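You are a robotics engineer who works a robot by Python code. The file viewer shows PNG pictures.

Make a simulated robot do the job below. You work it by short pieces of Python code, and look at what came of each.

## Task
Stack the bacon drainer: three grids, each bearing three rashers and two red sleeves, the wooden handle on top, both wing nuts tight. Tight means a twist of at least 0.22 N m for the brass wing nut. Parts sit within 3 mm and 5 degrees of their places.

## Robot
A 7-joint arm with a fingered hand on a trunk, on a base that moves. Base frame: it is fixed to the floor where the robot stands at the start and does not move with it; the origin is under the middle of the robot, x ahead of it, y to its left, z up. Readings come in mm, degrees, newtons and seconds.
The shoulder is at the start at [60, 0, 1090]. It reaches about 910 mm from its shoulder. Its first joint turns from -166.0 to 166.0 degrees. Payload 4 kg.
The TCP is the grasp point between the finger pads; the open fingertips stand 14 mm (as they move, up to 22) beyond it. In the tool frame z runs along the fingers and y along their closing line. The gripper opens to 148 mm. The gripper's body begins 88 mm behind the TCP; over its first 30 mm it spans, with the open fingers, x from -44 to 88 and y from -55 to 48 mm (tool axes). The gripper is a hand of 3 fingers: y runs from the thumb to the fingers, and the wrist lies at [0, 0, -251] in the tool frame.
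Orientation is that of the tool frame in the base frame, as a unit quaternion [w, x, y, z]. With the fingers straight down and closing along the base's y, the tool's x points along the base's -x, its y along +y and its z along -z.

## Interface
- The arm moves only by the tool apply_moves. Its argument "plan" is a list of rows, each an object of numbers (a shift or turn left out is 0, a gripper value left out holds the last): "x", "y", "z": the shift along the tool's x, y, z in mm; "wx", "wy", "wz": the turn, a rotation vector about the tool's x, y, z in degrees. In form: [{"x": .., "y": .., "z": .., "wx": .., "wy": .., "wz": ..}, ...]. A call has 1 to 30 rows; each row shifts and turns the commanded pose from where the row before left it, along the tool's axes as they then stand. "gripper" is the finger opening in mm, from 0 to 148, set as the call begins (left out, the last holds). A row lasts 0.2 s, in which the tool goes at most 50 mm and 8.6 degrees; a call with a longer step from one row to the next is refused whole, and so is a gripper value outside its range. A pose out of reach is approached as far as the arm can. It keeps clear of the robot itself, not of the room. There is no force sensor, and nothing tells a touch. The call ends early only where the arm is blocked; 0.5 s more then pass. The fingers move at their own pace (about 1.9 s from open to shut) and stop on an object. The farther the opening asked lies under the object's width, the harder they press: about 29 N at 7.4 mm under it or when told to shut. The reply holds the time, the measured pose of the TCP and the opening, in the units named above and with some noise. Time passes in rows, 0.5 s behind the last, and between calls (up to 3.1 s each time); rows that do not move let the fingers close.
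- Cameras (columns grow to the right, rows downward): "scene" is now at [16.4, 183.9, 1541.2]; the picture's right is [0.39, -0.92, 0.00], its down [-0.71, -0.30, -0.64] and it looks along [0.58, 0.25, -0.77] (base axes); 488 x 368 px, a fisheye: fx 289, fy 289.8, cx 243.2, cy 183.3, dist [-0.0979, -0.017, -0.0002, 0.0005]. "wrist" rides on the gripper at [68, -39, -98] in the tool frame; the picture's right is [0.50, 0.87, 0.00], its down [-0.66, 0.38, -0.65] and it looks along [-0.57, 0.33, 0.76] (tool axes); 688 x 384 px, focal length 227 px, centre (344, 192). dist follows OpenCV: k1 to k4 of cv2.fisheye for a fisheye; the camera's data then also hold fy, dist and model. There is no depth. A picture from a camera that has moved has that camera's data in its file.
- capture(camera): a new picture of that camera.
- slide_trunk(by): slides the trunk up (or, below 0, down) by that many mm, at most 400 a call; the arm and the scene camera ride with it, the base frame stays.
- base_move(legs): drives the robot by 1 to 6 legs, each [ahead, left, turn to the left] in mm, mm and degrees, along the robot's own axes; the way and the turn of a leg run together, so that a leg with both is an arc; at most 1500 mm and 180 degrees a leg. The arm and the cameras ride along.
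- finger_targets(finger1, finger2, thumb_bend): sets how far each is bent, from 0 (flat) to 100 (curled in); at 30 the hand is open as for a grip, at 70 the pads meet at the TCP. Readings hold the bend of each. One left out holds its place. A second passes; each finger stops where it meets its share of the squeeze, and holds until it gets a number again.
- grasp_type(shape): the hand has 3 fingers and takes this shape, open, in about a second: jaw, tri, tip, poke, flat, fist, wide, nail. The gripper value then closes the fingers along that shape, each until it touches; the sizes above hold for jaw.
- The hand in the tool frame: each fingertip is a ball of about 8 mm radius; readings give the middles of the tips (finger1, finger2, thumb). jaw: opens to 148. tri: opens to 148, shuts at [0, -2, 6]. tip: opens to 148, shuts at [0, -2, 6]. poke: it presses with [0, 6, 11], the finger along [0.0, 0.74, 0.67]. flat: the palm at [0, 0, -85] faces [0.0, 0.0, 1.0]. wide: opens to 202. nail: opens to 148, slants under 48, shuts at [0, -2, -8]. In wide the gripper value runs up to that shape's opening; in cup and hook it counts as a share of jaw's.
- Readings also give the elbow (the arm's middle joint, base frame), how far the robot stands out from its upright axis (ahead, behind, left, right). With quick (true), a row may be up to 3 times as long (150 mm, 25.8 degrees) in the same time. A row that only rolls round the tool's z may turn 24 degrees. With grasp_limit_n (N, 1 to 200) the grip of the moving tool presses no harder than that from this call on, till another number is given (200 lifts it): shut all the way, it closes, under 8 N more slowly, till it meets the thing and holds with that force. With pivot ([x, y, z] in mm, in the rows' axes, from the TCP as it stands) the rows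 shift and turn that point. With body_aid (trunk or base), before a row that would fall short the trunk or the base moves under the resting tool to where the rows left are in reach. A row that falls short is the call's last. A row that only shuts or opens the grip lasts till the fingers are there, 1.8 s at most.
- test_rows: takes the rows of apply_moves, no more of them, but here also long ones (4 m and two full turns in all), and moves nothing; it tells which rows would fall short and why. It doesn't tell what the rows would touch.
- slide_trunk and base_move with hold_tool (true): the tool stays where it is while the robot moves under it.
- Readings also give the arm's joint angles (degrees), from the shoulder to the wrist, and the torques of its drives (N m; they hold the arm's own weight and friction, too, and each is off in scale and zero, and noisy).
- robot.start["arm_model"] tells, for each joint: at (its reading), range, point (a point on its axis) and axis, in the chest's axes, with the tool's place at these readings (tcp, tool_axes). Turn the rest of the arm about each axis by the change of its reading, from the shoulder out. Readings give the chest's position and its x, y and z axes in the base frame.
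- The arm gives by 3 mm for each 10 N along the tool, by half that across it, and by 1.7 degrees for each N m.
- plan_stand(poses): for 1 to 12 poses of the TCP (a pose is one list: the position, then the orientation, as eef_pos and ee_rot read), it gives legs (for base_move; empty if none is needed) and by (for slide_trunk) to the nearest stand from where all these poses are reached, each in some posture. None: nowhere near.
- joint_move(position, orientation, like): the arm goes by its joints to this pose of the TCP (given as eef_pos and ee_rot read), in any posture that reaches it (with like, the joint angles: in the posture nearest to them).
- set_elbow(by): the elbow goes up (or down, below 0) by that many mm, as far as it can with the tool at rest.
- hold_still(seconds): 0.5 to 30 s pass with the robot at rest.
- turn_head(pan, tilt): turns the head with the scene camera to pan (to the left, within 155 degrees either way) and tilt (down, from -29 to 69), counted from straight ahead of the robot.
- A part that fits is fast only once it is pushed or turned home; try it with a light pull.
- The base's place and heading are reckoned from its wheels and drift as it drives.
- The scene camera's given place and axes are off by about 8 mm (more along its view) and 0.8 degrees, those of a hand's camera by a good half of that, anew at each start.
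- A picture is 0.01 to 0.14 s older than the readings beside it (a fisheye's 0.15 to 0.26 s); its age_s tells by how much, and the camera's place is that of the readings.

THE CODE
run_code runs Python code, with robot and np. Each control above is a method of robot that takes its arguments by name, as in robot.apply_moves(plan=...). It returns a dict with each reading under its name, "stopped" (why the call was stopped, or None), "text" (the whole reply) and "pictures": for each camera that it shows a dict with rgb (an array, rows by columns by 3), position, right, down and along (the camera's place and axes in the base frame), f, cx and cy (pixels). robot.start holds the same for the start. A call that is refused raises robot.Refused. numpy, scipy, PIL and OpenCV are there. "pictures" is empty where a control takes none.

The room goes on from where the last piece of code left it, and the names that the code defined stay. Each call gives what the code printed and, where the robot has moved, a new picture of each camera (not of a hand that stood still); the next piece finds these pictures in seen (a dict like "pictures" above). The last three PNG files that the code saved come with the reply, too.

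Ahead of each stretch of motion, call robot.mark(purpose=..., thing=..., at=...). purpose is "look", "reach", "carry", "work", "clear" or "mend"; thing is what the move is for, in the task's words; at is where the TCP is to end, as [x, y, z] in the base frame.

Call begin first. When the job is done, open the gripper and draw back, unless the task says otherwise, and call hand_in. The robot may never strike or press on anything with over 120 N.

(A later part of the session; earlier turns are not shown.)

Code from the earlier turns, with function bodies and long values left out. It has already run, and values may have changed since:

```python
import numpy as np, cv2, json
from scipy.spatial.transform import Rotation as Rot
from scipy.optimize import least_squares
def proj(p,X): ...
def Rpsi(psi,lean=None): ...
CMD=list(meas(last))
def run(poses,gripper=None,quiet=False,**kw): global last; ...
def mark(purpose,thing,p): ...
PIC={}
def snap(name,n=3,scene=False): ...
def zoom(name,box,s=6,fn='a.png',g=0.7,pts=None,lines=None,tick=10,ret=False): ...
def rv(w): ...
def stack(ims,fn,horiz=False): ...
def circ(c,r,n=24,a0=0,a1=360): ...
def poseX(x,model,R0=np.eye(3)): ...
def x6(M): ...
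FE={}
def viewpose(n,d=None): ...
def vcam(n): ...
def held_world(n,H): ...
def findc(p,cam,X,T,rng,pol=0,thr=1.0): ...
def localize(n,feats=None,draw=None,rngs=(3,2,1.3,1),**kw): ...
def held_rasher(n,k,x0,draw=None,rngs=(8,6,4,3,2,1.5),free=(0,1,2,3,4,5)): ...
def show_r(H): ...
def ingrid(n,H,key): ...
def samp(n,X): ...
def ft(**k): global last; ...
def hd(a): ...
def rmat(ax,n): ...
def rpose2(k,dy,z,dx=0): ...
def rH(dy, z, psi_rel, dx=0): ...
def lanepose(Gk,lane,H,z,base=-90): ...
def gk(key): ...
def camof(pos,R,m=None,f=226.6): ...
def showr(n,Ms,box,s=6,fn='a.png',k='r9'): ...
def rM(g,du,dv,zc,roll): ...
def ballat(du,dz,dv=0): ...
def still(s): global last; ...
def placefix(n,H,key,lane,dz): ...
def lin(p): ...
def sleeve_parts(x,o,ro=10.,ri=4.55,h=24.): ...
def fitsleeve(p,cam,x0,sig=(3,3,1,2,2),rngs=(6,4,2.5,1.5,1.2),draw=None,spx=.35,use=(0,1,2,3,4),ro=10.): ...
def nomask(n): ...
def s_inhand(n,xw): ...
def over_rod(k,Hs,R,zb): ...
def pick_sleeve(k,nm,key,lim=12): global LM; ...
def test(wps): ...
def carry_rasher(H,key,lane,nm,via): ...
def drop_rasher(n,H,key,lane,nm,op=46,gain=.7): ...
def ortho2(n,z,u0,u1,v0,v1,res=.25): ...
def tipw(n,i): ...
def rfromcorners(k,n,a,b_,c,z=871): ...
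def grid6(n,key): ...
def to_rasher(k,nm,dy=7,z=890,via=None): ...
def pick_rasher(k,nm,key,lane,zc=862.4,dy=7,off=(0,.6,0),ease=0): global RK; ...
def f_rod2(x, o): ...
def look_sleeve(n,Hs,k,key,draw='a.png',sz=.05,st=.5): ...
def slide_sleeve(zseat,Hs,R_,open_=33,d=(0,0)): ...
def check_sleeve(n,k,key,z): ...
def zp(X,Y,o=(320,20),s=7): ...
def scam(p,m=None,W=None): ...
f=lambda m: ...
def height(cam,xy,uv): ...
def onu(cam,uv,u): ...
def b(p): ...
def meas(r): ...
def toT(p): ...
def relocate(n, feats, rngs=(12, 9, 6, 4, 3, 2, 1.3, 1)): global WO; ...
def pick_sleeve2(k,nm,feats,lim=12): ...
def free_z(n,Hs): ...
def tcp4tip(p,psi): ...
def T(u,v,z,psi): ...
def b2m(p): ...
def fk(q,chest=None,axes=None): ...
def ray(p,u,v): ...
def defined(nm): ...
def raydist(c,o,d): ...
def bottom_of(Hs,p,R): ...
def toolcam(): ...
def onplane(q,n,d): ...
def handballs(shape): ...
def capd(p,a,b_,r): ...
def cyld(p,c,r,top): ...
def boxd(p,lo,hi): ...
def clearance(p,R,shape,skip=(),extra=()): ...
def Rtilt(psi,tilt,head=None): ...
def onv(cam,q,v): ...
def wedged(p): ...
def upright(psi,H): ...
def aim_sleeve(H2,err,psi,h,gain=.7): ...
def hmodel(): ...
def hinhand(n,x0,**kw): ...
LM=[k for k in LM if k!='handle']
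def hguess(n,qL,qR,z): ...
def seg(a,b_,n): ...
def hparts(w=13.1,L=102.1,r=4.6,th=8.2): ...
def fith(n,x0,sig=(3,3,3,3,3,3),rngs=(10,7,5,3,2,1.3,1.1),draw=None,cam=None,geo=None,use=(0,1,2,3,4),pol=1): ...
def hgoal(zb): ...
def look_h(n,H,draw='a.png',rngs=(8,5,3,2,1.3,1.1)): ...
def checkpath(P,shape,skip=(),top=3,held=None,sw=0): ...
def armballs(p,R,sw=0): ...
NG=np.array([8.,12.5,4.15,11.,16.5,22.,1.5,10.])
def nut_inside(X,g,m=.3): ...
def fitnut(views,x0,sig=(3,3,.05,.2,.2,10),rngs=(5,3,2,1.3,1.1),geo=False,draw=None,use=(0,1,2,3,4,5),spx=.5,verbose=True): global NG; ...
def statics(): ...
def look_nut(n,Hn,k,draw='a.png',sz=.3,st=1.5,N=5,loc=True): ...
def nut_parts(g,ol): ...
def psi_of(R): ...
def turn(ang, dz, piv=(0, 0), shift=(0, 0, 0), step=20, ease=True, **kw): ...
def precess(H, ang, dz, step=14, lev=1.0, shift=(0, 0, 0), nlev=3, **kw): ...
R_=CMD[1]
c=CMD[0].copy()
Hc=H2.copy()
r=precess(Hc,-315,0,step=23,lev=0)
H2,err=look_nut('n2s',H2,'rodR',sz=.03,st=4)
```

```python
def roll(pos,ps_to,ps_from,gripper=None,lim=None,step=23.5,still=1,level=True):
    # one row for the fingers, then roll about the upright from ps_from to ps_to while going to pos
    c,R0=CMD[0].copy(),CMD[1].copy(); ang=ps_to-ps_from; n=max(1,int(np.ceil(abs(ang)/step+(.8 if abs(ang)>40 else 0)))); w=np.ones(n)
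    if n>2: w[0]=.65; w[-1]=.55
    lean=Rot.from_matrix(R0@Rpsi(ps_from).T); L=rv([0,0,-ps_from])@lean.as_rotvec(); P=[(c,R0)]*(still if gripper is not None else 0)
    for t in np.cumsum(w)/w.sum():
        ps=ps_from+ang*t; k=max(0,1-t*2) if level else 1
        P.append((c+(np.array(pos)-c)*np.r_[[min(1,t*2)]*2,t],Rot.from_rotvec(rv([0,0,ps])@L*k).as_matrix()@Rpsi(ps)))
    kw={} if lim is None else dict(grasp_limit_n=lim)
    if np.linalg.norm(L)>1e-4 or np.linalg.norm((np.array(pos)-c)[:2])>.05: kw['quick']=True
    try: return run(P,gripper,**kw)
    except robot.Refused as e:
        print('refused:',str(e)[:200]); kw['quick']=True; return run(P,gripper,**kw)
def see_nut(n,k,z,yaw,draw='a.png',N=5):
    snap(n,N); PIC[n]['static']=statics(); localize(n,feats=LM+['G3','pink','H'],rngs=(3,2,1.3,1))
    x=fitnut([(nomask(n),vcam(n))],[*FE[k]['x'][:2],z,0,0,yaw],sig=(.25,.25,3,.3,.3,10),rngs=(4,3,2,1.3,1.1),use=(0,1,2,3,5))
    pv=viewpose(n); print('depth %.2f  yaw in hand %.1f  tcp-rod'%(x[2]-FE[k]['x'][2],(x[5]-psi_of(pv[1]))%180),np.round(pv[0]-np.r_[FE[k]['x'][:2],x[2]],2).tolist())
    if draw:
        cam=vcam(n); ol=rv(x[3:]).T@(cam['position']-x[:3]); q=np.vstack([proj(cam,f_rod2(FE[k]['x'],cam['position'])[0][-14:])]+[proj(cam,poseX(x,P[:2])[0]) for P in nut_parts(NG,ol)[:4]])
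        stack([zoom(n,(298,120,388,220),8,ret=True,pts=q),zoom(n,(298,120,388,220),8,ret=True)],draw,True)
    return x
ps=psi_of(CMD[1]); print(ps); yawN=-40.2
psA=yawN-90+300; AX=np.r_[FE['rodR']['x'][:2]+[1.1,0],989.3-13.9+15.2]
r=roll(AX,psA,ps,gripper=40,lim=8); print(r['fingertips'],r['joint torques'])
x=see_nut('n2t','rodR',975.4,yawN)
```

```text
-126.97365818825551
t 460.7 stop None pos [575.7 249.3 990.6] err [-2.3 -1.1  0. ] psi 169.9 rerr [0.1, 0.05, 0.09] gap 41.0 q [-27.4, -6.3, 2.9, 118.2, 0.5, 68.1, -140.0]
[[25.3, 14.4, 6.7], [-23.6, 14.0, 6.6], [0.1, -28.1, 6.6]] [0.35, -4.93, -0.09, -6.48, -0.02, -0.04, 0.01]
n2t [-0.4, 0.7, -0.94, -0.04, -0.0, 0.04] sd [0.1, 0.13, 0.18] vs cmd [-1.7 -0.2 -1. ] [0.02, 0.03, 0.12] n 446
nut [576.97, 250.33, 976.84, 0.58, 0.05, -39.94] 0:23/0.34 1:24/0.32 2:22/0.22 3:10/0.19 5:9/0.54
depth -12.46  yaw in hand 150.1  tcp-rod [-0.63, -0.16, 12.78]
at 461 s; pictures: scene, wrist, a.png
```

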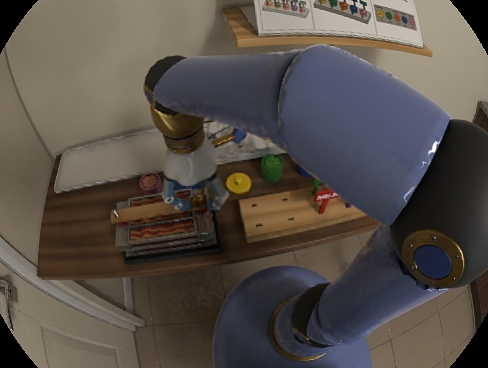

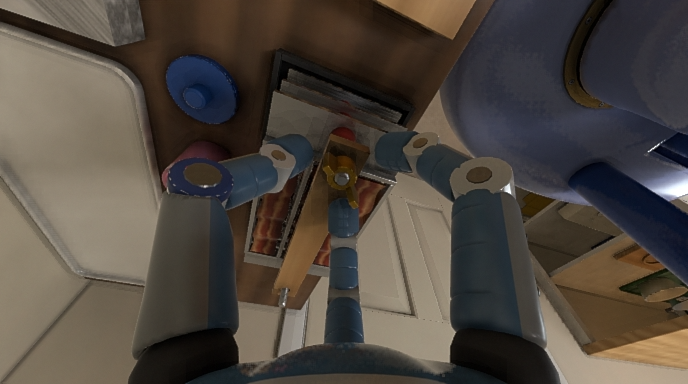

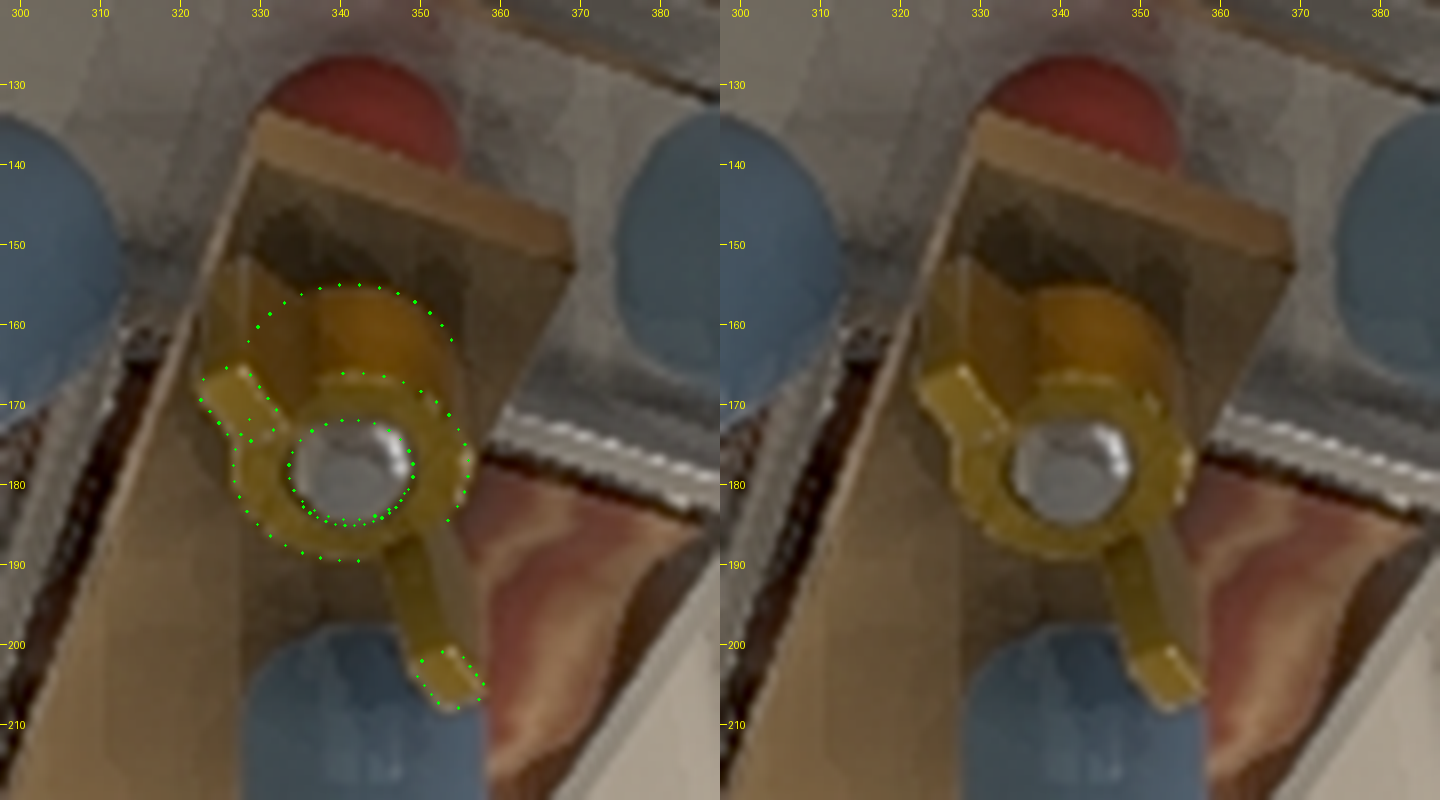

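```python
def stroke(ang,dz,lim=8,g=0,step=23.5,still=1):
    ps=PS[0]; r=roll(CMD[0]+[0,0,dz],ps-ang,ps,gripper=g,lim=lim,step=step,still=still); PS[0]=ps-ang; print('torques',r['joint torques'],r['fingertips']); return r
def rewind(ang,d=(0,0,0),g=39):
    ps=PS[0]; r=roll(CMD[0]+d,ps+ang,ps,gripper=g); PS[0]=ps+ang; print('torques',r['joint torques']); return r
PS=[psA]
r=stroke(300,-1.2); snap('n2u',2)
r=rewind(300,(.5,.1,.3))
x=see_nut('n2v','rodR',x[2]-1,x[5]-300)
```

```text
t 464.8 stop None pos [575.6 250.3 986. ] err [-2.4 -0.  -3.4] psi -130.4 rerr [0.16, 0.04, -0.17] gap 19.2 q [-6.1, -6.8, 22.6, 118.6, 2.9, 67.7, 157.8]
torques [1.1, -5.12, -0.7, -6.98, -0.43, -0.49, 0.03] [[11.4, 8.0, 4.9], [-12.4, 5.8, 4.5], [0.1, -16.3, 3.8]]
t 468.8 stop None pos [575.7 250.7 988.4] err [-2.9  0.3 -1.3] psi 170.0 rerr [0.16, -0.05, 0.25] gap 38.5 q [-26.2, -6.1, 4.0, 118.3, 0.5, 67.7, -140.1]
torques [0.08, -5.84, 0.07, -6.26, -0.08, -0.07, 0.04]
n2v [0.79, -0.21, -0.81, 0.01, -0.04, 0.1] sd [0.11, 0.13, 0.19] vs cmd [-0.8 -0.6 -1.9] [0.12, -0.08, 0.24] n 435
nut [577.13, 249.52, 975.77, -0.01, -0.01, -338.86] 0:17/0.37 1:23/0.37 2:21/0.11 3:14/0.07 5:11/0.36
depth -13.54  yaw in hand 31.1  tcp-rod [0.79, -0.49, 12.07]
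at 469 s; pictures: scene, wrist, a.png
```

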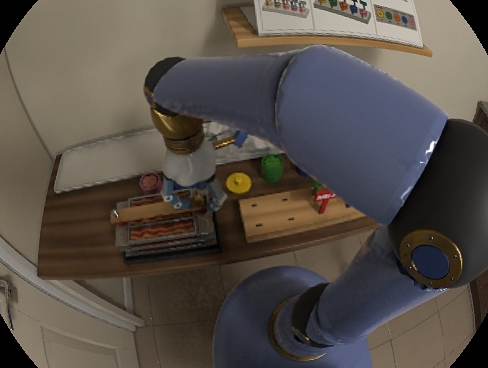

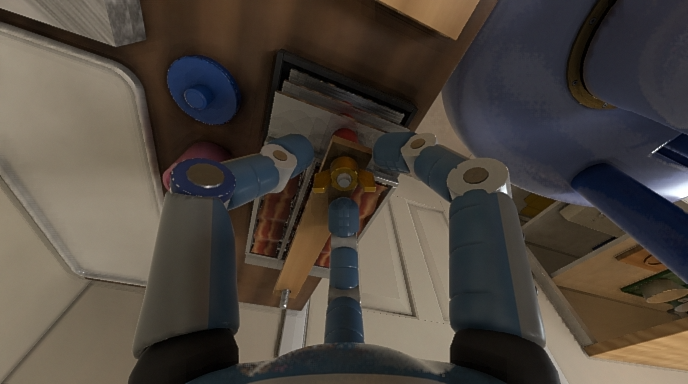

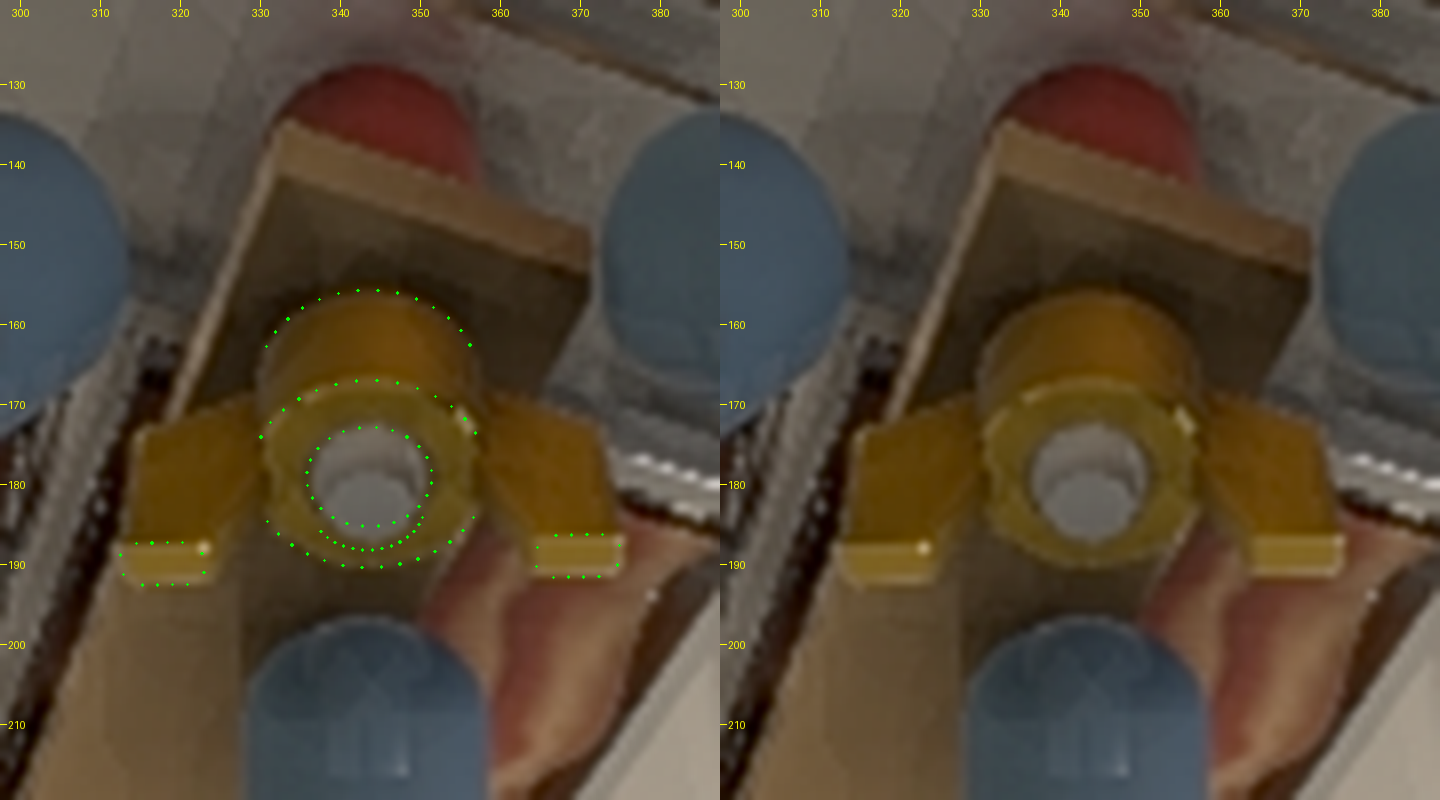

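```python
def protrusion(n,x,h0,cam=None,rt=3.0,draw=None):
    cam=vcam(n) if cam is None else cam; p=nomask(n); y=np.array([h0,rt,0.]); ol=rv(x[3:]).T@(cam['position']-x[:3]); a=np.degrees(np.arctan2(ol[1],ol[0]))
    f=lambda y: poseX(x,circ((*(y[2]*hd(a+90)[:2]),y[0]),y[1],28))
    for rng in (2,1.5,1.2,1.1):
        X,T_=f(y); ok,e,nn,mx=findc(p,cam,X,T_,rng,0,.6)
        y=least_squares(lambda y: np.r_[((proj(cam,f(y)[0][ok])-e[ok])*nn[ok]).sum(1),(y[1]-rt)*2,y[2]],y,loss='soft_l1',f_scale=.25).x
    return y,proj(cam,f(y)[0])
ims=[]
for n,h0 in (('n2q',12),('n2r',12),('n2s',13.3),('n2t',12.8),('n2v',15)):
    if 'held' in PIC[n]: xx=x6(held_world(n,PIC[n]['held'][0][1]))
    else: xx=fitnut([(nomask(n),vcam(n))],[*FE['rodR']['x'][:2],989.3-h0,0,0,-40 if n=='n2t' else 21],sig=(2,2,.1,.3,.3,10),rngs=(4,3,2,1.3,1.1),use=(0,1,2,3,5))
    y,q=protrusion(n,xx,h0); print(n,np.round(y,2).tolist()); c=q.mean(0).astype(int); ims.append(zoom(n,(c[0]-14,c[1]-16,c[0]+14,c[1]+14),11,ret=True,pts=q))
stack(ims,'a.png',True); zoom('n2u',(298,120,388,220),8,'b.png')
```

```text
n2q [12.89, 2.96, 0.08]
n2r [12.94, 3.06, 0.0]
n2s [13.79, 3.05, -0.01]
nut [576.82, 250.52, 976.51, 0.4, 0.04, -39.94] 0:24/0.32 1:24/0.35 2:21/0.16 3:10/0.17 5:7/0.38
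n2t [13.62, 3.03, -0.05]
nut [576.81, 250.25, 974.7, -0.04, 0.01, 21.17] 0:18/0.40 1:24/0.39 2:19/0.19 3:14/0.11 5:11/0.69
n2v [14.91, 2.98, -0.03]
at 469 s; pictures: a.png, b.png
```

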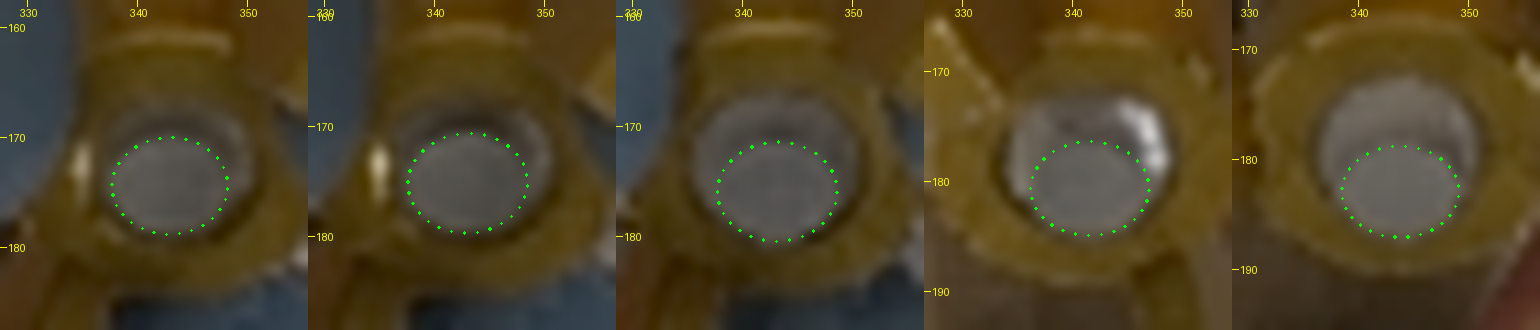

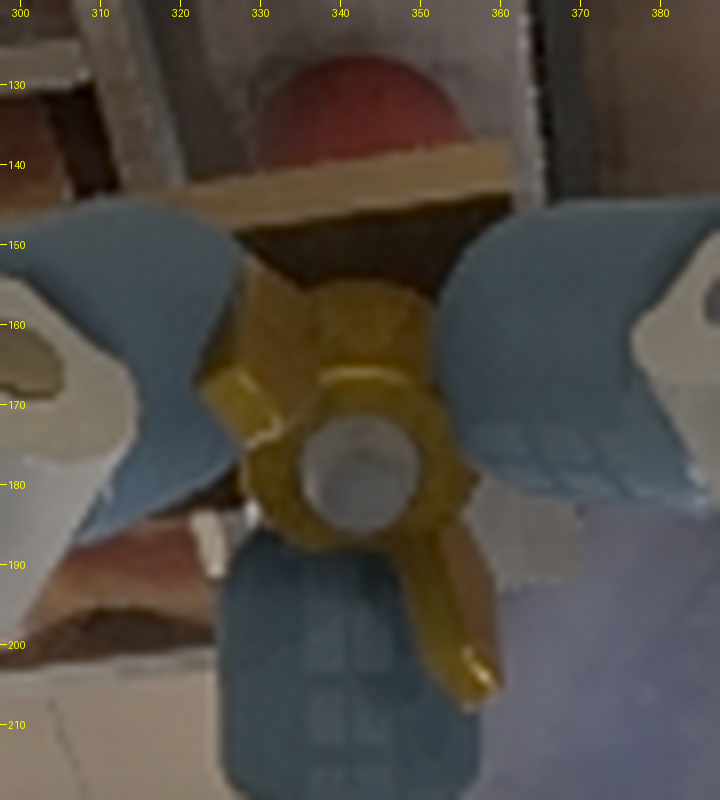

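```python
def depth_of(n,k,h0,yaw,draw='a.png'):
    snap(n,5); PIC[n]['static']=statics(); localize(n,feats=LM+['G3','pink','H'],rngs=(3,2,1.3,1))
    xx=fitnut([(nomask(n),vcam(n))],[*FE[k]['x'][:2],FE[k]['x'][2]-h0+.4,0,0,yaw],sig=(2,2,.1,.3,.3,10),rngs=(5,3,2,1.3,1.1),use=(0,1,2,3,5))
    y,q=protrusion(n,xx,h0); pv=viewpose(n); print('DEPTH %.2f  yaw %.1f in hand %.1f tcp'%(y[0],xx[5],(xx[5]-psi_of(pv[1]))%180),np.round(pv[0]-np.r_[xx[:2],0],2).tolist())
    cam=vcam(n); ol=rv(xx[3:]).T@(cam['position']-xx[:3]); q=np.vstack([q]+[proj(cam,poseX(xx,P[:2])[0]) for P in nut_parts(NG,ol)[:4]])
    stack([zoom(n,(298,120,388,220),8,ret=True,pts=q),zoom(n,(298,120,388,220),8,ret=True)],draw,True); return y[0],xx[5]
r=stroke(300,.3,lim=8,g=14)
r=rewind(300,(0,.2,0))
dN,yawN=depth_of('n2w','rodR',16,21-300)
```

```text
t 473.0 stop None pos [577.7 251.8 987. ] err [-0.9  1.4 -3. ] psi -130.4 rerr [0.0, 0.0, -0.17] gap 16.4 q [-11.2, -6.2, 18.0, 118.2, 2.1, 67.7, 158.5]
torques [0.14, -5.64, -0.43, -5.9, 0.09, 0.38, 0.06] [[11.5, 5.1, 4.7], [-12.7, 6.6, 5.2], [-0.2, -13.9, 4.8]]
t 477.5 stop None pos [576.4 251.1 989. ] err [-2.2  0.4 -1. ] psi 169.9 rerr [0.0, 0.0, 0.09] gap 38.0 q [-29.6, -6.2, 1.0, 118.3, 0.2, 67.8, -139.6]
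torques [0.42, -5.04, -0.04, -6.63, 0.04, 0.05, 0.06]
n2w [-0.06, 0.3, -0.87, -0.09, -0.04, 0.01] sd [0.09, 0.1, 0.14] vs cmd [-1.6  0.4 -1.6] [-0.05, -0.03, 0.08] n 443
nut [576.75, 251.38, 973.76, -0.02, 0.06, -276.92] 0:17/0.31 1:23/0.49 2:23/0.37 3:9/0.11 5:8/0.22
DEPTH 14.76  yaw -276.9 in hand 93.2 tcp [0.18, -0.32, 988.41]
at 477 s; pictures: scene, wrist, a.png
```

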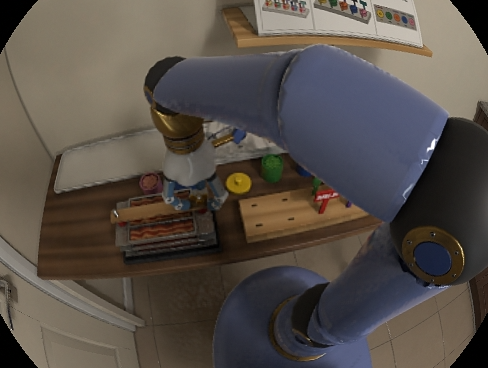

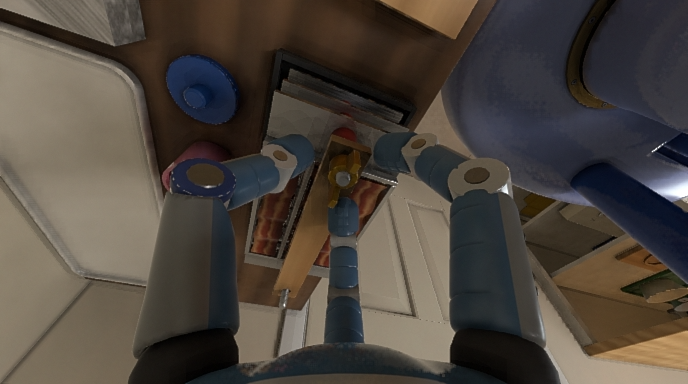

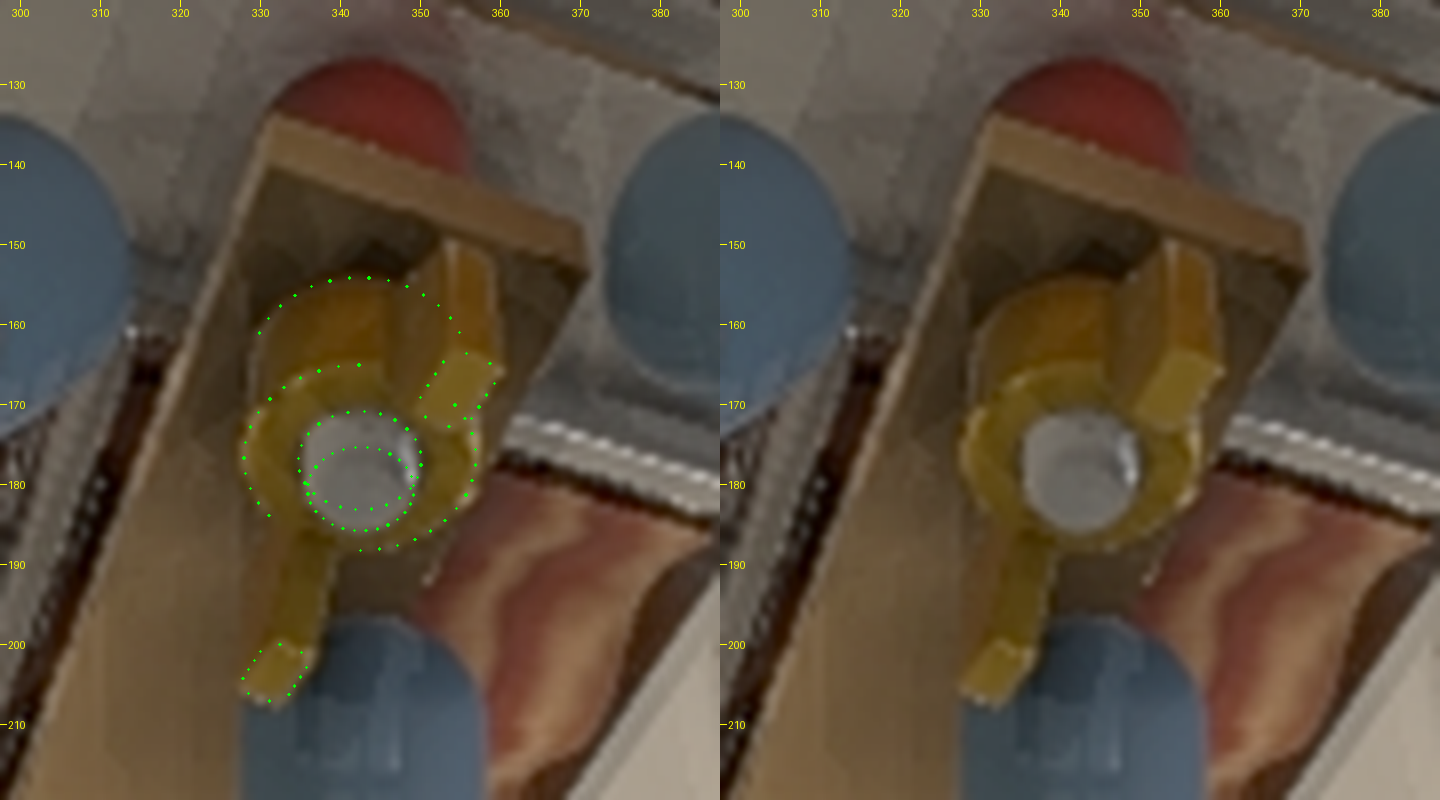

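```python
T7=0.035
def pieces(angs,g=14,lim=8,thr=.10,dz=0):
    for i,a in enumerate(angs):
        ps=PS[0]; r=roll(CMD[0]+[0,0,dz*a/360],ps-a,ps,gripper=g if i==0 else None,lim=lim if i==0 else None); PS[0]=ps-a
        t=r['joint torques'][6]-T7; print('  turned',a,'twist %.2f'%t,r['joint torques'],r['fingertips'])
        if t>thr: return True
    return False
seated=pieces([190,55,55]); snap('n2x',4); zoom('n2x',(298,120,388,220),8,'a.png'); print(seated)
```

```text
t 480.6 stop None pos [576.8 250.3 988.3] err [-1.8 -0.4 -1.7] psi -20.5 rerr [-0.15, 0.06, -0.31] gap 18.2 q [-16.4, -6.2, 13.2, 118.3, 1.4, 67.9, 49.4]
  turned 190 twist 0.05 [-0.15, -4.72, 0.37, -5.47, 0.16, 0.73, 0.09] [[12.1, 7.0, 4.2], [-10.6, 7.8, 3.8], [0.1, -15.0, 5.2]]
t 481.9 stop None pos [577.  249.7 988.4] err [-1.6 -1.  -1.6] psi -75.6 rerr [0.01, 0.11, -0.44] gap 17.7 q [-12.5, -6.4, 16.7, 118.3, 2.0, 67.8, 103.6]
  turned 55 twist 0.04 [-0.62, -5.16, 0.62, -6.33, 0.49, 0.53, 0.08] [[12.1, 7.0, 4.2], [-11.5, 7.8, 5.3], [0.1, -15.0, 5.2]]
t 483.1 stop None pos [576.  250.3 988.4] err [-2.5 -0.4 -1.6] psi -130.5 rerr [-0.19, 0.12, -0.28] gap 17.7 q [-8.5, -6.4, 20.5, 118.2, 2.3, 68.0, 158.3]
  turned 55 twist -0.05 [-0.07, -5.61, 0.64, -7.37, 0.58, -0.34, -0.01] [[12.1, 7.0, 4.2], [-11.5, 7.8, 5.3], [0.1, -15.0, 5.2]]
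False
at 483 s; pictures: scene, wrist, a.png
```

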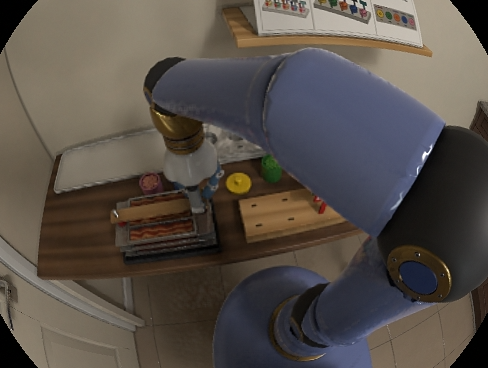

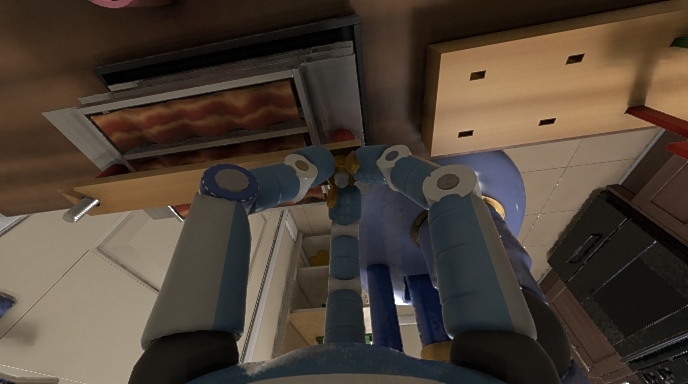

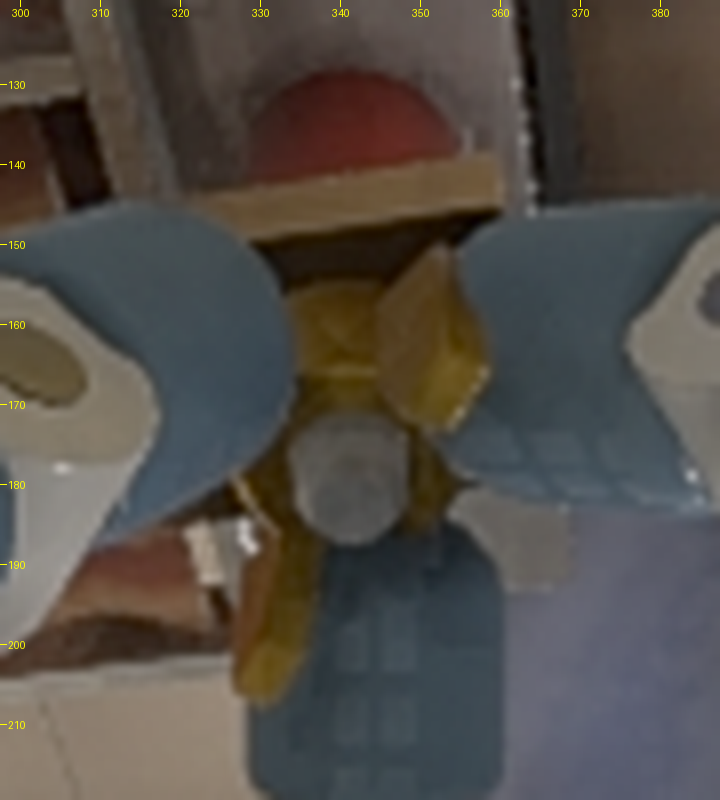

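```python
def protrusion(n,x,h0,cam=None,rt=3.0):
    cam=vcam(n) if cam is None else cam; p=nomask(n); y=np.array([h0,0.]); ol=rv(x[3:]).T@(cam['position']-x[:3]); a=np.degrees(np.arctan2(ol[1],ol[0]))
    f=lambda y: poseX(x,circ((*(y[1]*hd(a+90)[:2]),y[0]-1),4.0,20,a+105,a+255))
    for rng in (2,1.5,1.2,1.1):
        X,T_=f(y); ok,e,nn,mx=findc(p,cam,X,T_,rng,0,.6)
        y=least_squares(lambda y: np.r_[((proj(cam,f(y)[0][ok])-e[ok])*nn[ok]).sum(1),y[1]],y,loss='soft_l1',f_scale=.25).x
    return y,proj(cam,f(y)[0])
r=rewind(300,(0,0,0))
for n,h0,yw in (('n2t',13.3,-40),('n2v',14.8,21),('n2w',15.8,83)):
    xx=fitnut([(nomask(n),vcam(n))],[*FE['rodR']['x'][:2],989.3-h0+.4,0,0,yw],sig=(2,2,.1,.3,.3,10),rngs=(4,3,2,1.3,1.1),use=(0,1,2,3,5),verbose=False); print(n,np.round(protrusion(n,xx,h0)[0],2).tolist())
dN,yawN=depth_of('n2y','rodR',16.8,83-300)
```

```text
t 487.5 stop None pos [576.2 250.7 988.3] err [-2.3  0.  -1.7] psi 169.8 rerr [0.2, 0.11, 0.02] gap 38.7 q [-27.4, -6.0, 2.8, 118.3, 0.6, 67.8, -140.1]
torques [0.45, -5.98, 0.12, -6.15, -0.03, -0.06, 0.07]
n2t [13.06, 0.06]
n2v [14.37, -0.33]
n2w [15.29, -0.02]
n2y [-0.01, 0.14, -1.18, -0.11, 0.03, 0.04] sd [0.09, 0.1, 0.14] vs cmd [-1.2 -0.3 -2.4] [0.02, 0.13, 0.06] n 440
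nut [576.47, 251.18, 972.93, -0.02, 0.04, -216.94] 0:15/0.14 1:19/0.47 2:23/0.39 3:10/0.06 5:7/0.15
DEPTH 16.23  yaw -216.9 in hand 153.2 tcp [0.87, -0.79, 987.61]
at 488 s; pictures: scene, wrist, a.png
```

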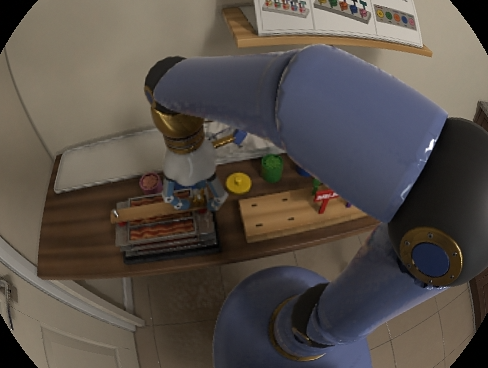

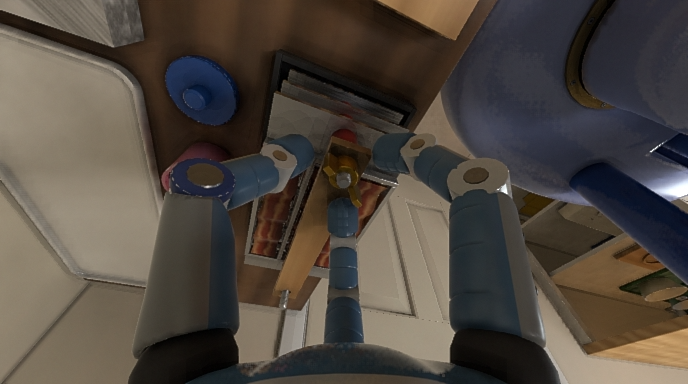

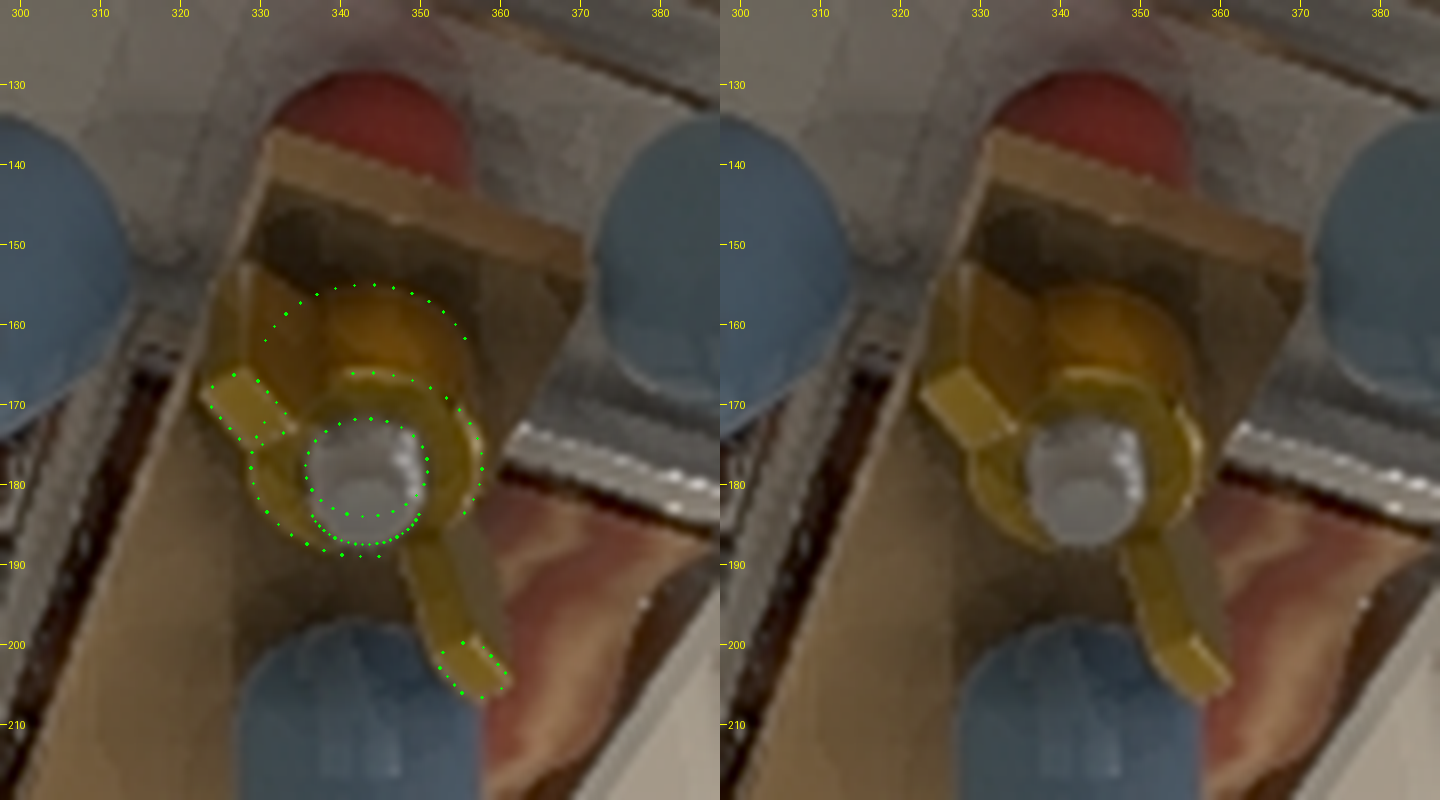

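```python
CMD_before=CMD[0].copy()
seated=pieces([130,45,42,42,41],g=15); snap('n2z',4); zoom('n2z',(298,120,388,220),8,'a.png'); print(seated,PS)
```

```text
t 490.6 stop None pos [576.5 250.5 988.4] err [-2.  -0.2 -1.6] psi 40.2 rerr [-0.32, -0.05, 0.37] gap 23.7 q [-18.7, -6.2, 11.1, 118.3, 1.1, 67.8, -10.9]
  turned 130 twist -0.06 [0.07, -6.14, 0.1, -6.97, 0.29, -0.01, -0.02] [[14.2, 7.8, 4.3], [-12.1, 7.0, 4.4], [-0.2, -15.9, 3.6]]
t 491.7 stop None pos [577.  249.7 989.4] err [-1.6 -1.  -0.6] psi -5.3 rerr [0.1, 0.06, -0.07] gap 21.2 q [-15.6, -6.4, 13.8, 118.3, 1.6, 67.9, 33.8]
  turned 45 twist 0.04 [-0.13, -5.47, 0.12, -7.54, 0.17, -0.18, 0.07] [[14.2, 7.5, 3.7], [-12.1, 6.7, 3.3], [0.8, -15.3, 4.4]]
t 492.7 stop None pos [576.5 249.9 988.9] err [-2.  -0.7 -1.1] psi -47.4 rerr [-0.17, 0.32, -0.23] gap 22.1 q [-12.6, -6.3, 16.6, 118.2, 1.9, 68.1, 75.6]
  turned 42 twist 0.02 [0.58, -5.68, -0.41, -7.75, -0.02, -0.71, 0.06] [[13.4, 6.6, 3.9], [-11.2, 6.3, 3.6], [0.8, -15.3, 4.4]]
t 493.8 stop None pos [575.5 252.3 989.8] err [-3.1  1.6 -0.2] psi -89.4 rerr [0.13, 0.09, -0.25] gap 20.0 q [-9.6, -6.6, 19.4, 118.3, 2.5, 68.1, 117.2]
  turned 42 twist 0.07 [0.9, -4.96, -0.87, -8.14, -0.39, -0.75, 0.11] [[13.4, 6.6, 3.9], [-11.6, 6.2, 4.1], [0.8, -15.3, 4.4]]
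t 495.0 stop None pos [576.2 251.8 989.6] err [-2.4  1.2 -0.4] psi -130.3 rerr [0.22, 0.13, -0.05] gap 20.1 q [-6.6, -6.7, 22.2, 118.1, 3.0, 68.1, 157.7]
  turned 41 twist 0.14 [2.52, -5.26, -2.2, -8.33, -1.23, -0.79, 0.18] [[14.0, 6.4, 5.0], [-11.1, 5.6, 3.2], [-0.1, -14.9, 4.8]]
True [-130.2]
at 495 s; pictures: scene, wrist, a.png
```

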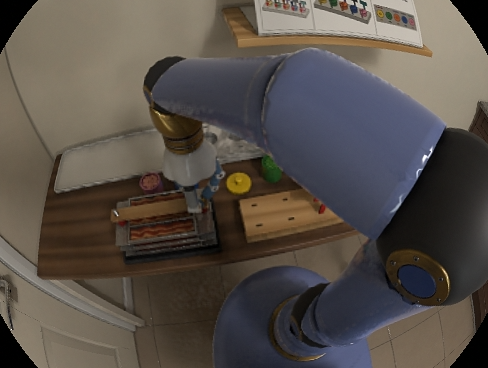

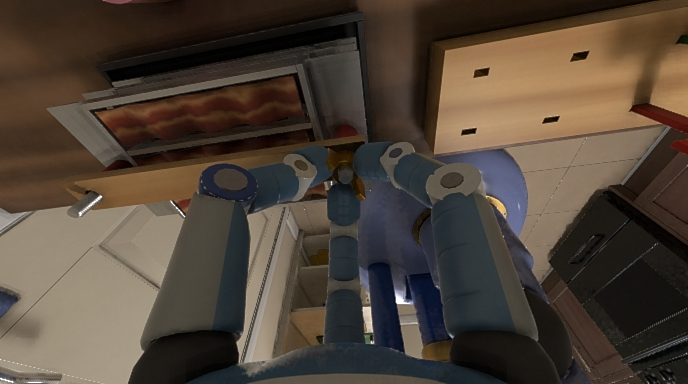

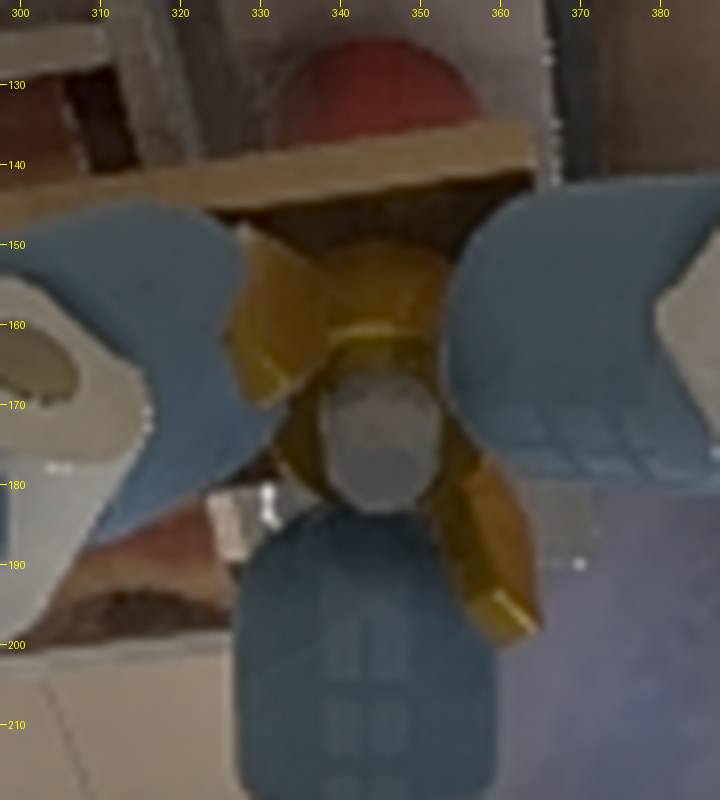

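```python
import inspect
mark('work','brass wing nut',CMD[0])
r=rewind(180)
print(r['joint angles'] if 'joint angles' in r else r.keys())
d,yw=depth_of('n2t0','rodR',17.3,(-130.2+150)%180)
```

```text
t 498.0 stop None pos [577.4 251.9 988.5] err [-1.2  1.2 -1.5] psi 50.0 rerr [-0.16, -0.04, 0.17] gap 39.4 q [-18.9, -6.3, 11.0, 118.2, 1.1, 68.0, -20.7]
torques [0.08, -5.13, 0.06, -6.49, -0.01, 0.08, 0.07]
[-18.9, -6.3, 11.0, 118.2, 1.1, 68.0, -20.7]
n2t0 [-0.97, -0.41, -0.12, -0.05, -0.07, 0.01] sd [0.07, 0.09, 0.1] vs cmd [-2.2 -0.4 -1.1] [-0.17, -0.07, 0.12] n 776
nut [576.62, 250.45, 972.41, 0.0, -0.01, 28.74] 0:16/0.46 1:23/0.45 2:21/0.14 3:8/0.18 5:12/0.20
DEPTH 18.05  yaw 28.7 in hand 158.8 tcp [-0.3, -0.2, 988.94]
at 498 s; pictures: scene, wrist, a.png
```

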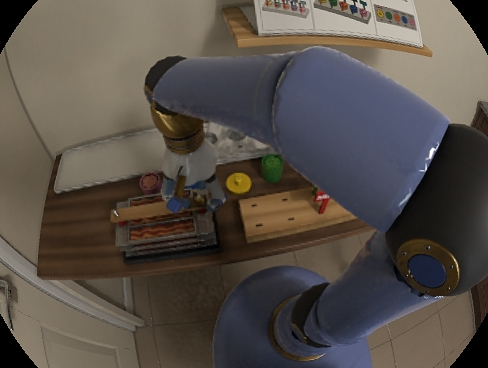

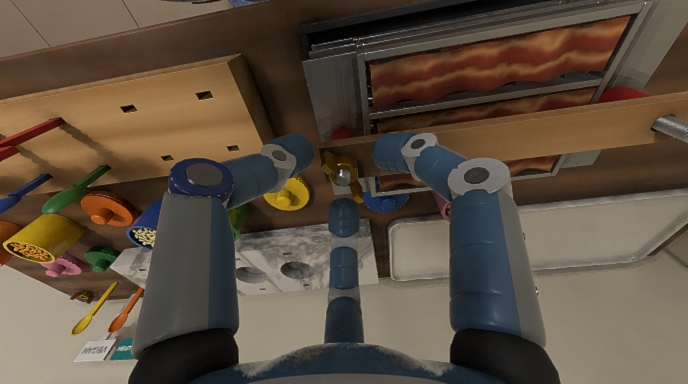

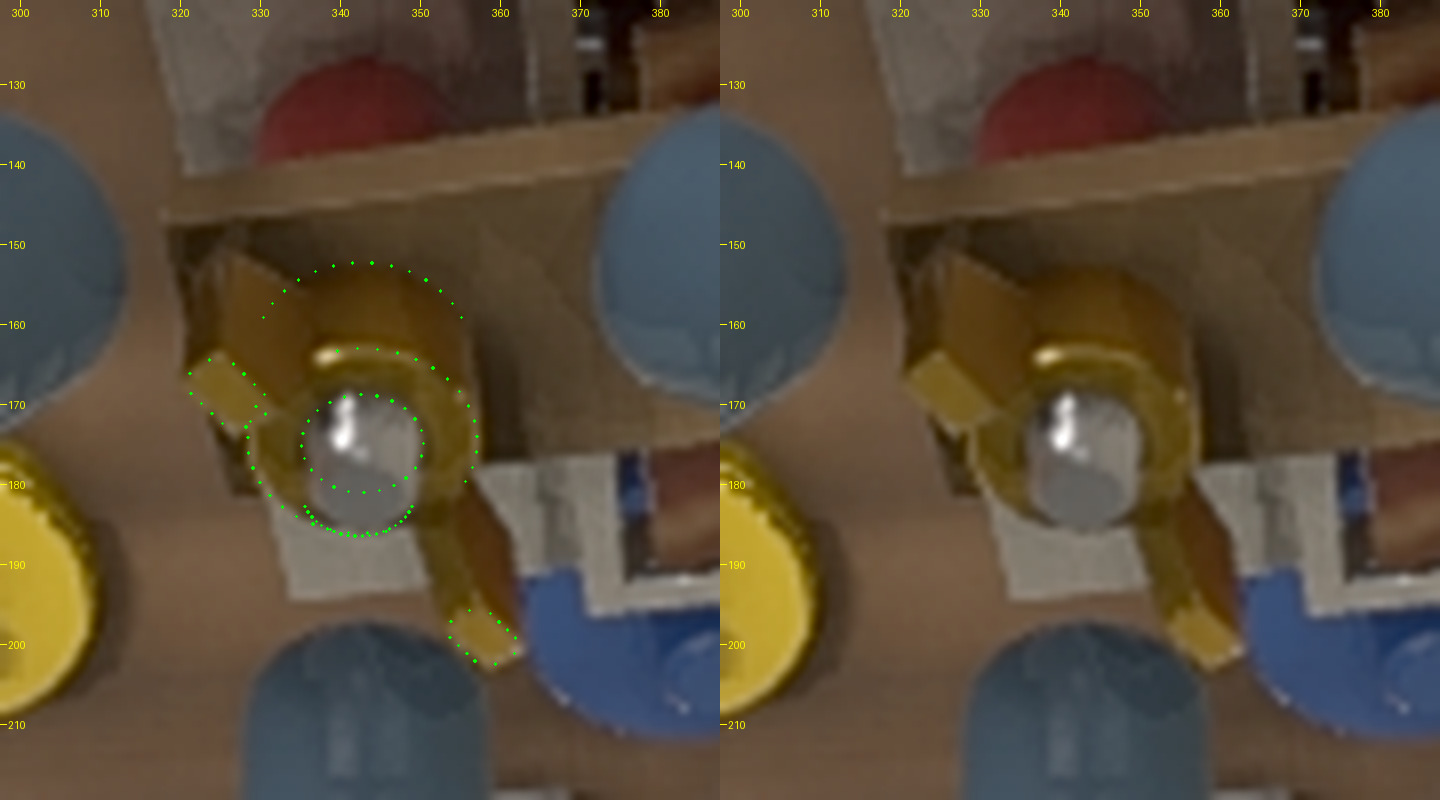

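```python
mark('work','brass wing nut',CMD[0])
ps=PS[0]; r=roll(CMD[0]+[-0.3,0,0],ps+10,ps); PS[0]=ps+10
r=run([(CMD[0].copy(),CMD[1])]*4,gripper=0,grasp_limit_n=18); print(r['joint torques'],r['fingertips'])
pieces([18,15,15],g=None,lim=None,thr=.30)
```

```text
t 498.5 stop None pos [577.4 252.1 988.2] err [-0.9  1.4 -1.8] psi 59.7 rerr [-0.15, -0.05, -0.14] gap 39.4 q [-19.5, -6.2, 10.5, 118.2, 1.0, 68.0, -30.4]
t 500.4 stop None pos [577.1 251.9 988.4] err [-1.2  1.2 -1.6] psi 59.5 rerr [-0.21, -0.15, -0.26] gap 14.7 q [-19.5, -6.2, 10.5, 118.2, 1.0, 67.9, -30.3]
[-0.2, -5.48, 0.36, -5.68, 0.49, 0.71, 0.02] [[10.5, 6.9, 6.0], [-10.4, 4.7, 5.4], [0.1, -13.9, 3.9]]
t 501.1 stop None pos [578.5 249.7 988.9] err [ 0.3 -0.9 -1.1] psi 41.9 rerr [-0.23, -0.12, 0.14] gap 14.6 q [-18.3, -6.2, 11.5, 118.2, 1.0, 67.8, -12.9]
  turned 18 twist 0.15 [-0.81, -5.83, 1.29, -5.55, 1.47, 1.12, 0.19] [[12.2, 6.7, 5.7], [-9.5, 5.7, 5.1], [0.1, -13.9, 3.9]]
t 501.7 stop None pos [578.6 249.6 988.9] err [ 0.3 -1.1 -1.1] psi 27.1 rerr [-0.24, -0.25, 0.34] gap 14.7 q [-17.2, -6.2, 12.5, 118.2, 1.0, 67.8, 1.8]
  turned 15 twist 0.20 [-1.29, -5.99, 1.8, -6.18, 1.99, 0.56, 0.23] [[13.5, 6.2, 5.6], [-7.5, 6.4, 5.6], [0.1, -13.9, 3.9]]
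t 502.4 stop None pos [577.1 247.1 988. ] err [-1.1 -3.6 -2. ] psi 12.3 rerr [0.07, -0.09, 0.49] gap 14.7 q [-16.1, -6.3, 13.1, 118.3, 1.5, 67.8, 16.1]
  turned 15 twist 0.28 [-1.95, -6.12, 2.35, -7.02, 2.45, -0.08, 0.31] [[14.4, 6.1, 6.0], [-7.5, 6.4, 5.6], [0.1, -13.9, 3.9]]
at 502 s; pictures: scene, wrist
```

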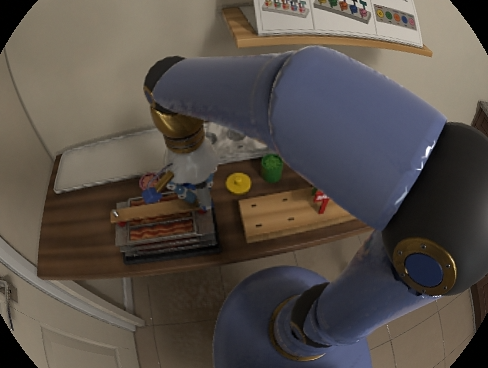

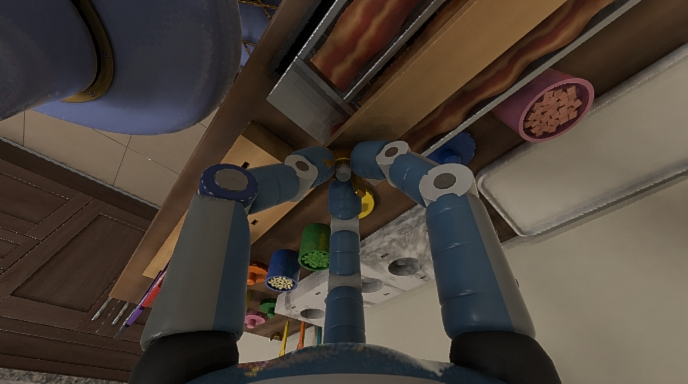

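```python
snap('n2t1',5)
zoom('n2t1',(298,120,388,220),8)
print(LM, list(FE.keys()))
```

```text
['blue', 'yel', 'wood', 'marble', 'mh0', 'mh1', 'mh2', 'mh3', 'rodL', 'rodR'] ['blue', 'yel', 'wood', 'marble', 'mh0', 'mh1', 'mh2', 'mh3', 'rodL', 'rodR', 'rim', 'pink', 'rX', 'G3', 'hX', 'H']
at 502 s; pictures: a.png
```

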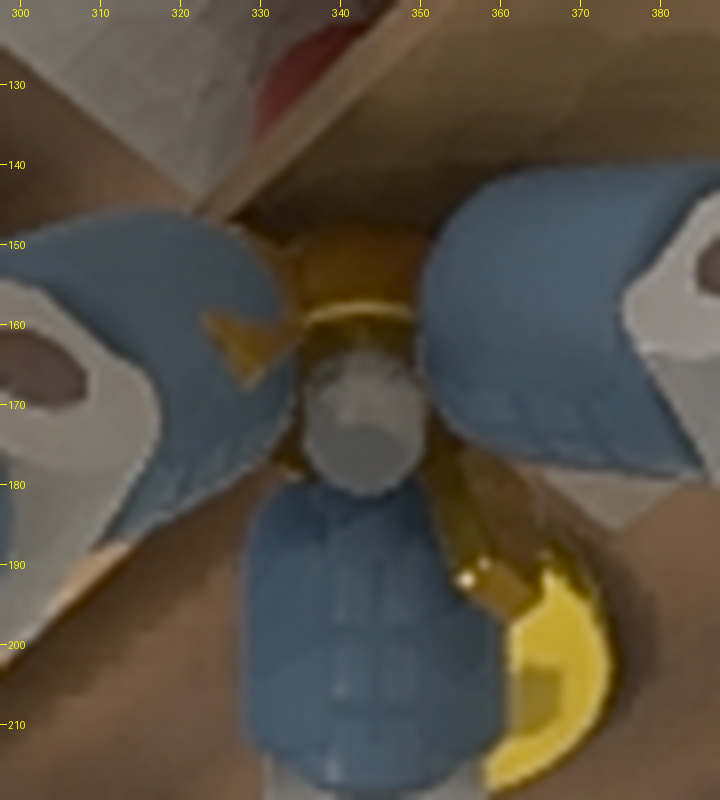

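```python
pieces([12,10],g=None,lim=None,thr=.34)
r=robot.hold_still(seconds=0.5) if False else None
snap('n2t2',5)
zoom('n2t2',(298,120,388,220),8)
```

```text
t 503.1 stop None pos [577.6 246.5 988.3] err [-0.7 -4.1 -1.7] psi 0.5 rerr [-0.29, -0.19, 0.68] gap 14.7 q [-15.3, -6.4, 14.1, 118.4, 1.3, 67.9, 28.2]
  turned 12 twist 0.32 [-2.61, -6.15, 3.13, -7.58, 2.79, -0.38, 0.36] [[13.3, 7.2, 6.2], [-8.0, 5.0, 4.7], [0.1, -13.9, 3.9]]
t 503.6 stop None pos [576.8 246.8 988.9] err [-1.5 -3.9 -1.1] psi -9.2 rerr [-0.2, -0.11, 0.98] gap 14.6 q [-14.6, -6.5, 14.6, 118.4, 1.4, 68.0, 37.6]
  turned 10 twist 0.32 [-2.33, -5.43, 3.05, -9.21, 2.88, -1.39, 0.36] [[13.8, 6.2, 5.6], [-8.5, 3.7, 4.4], [0.1, -13.9, 3.9]]
at 504 s; pictures: scene, wrist, a.png
```

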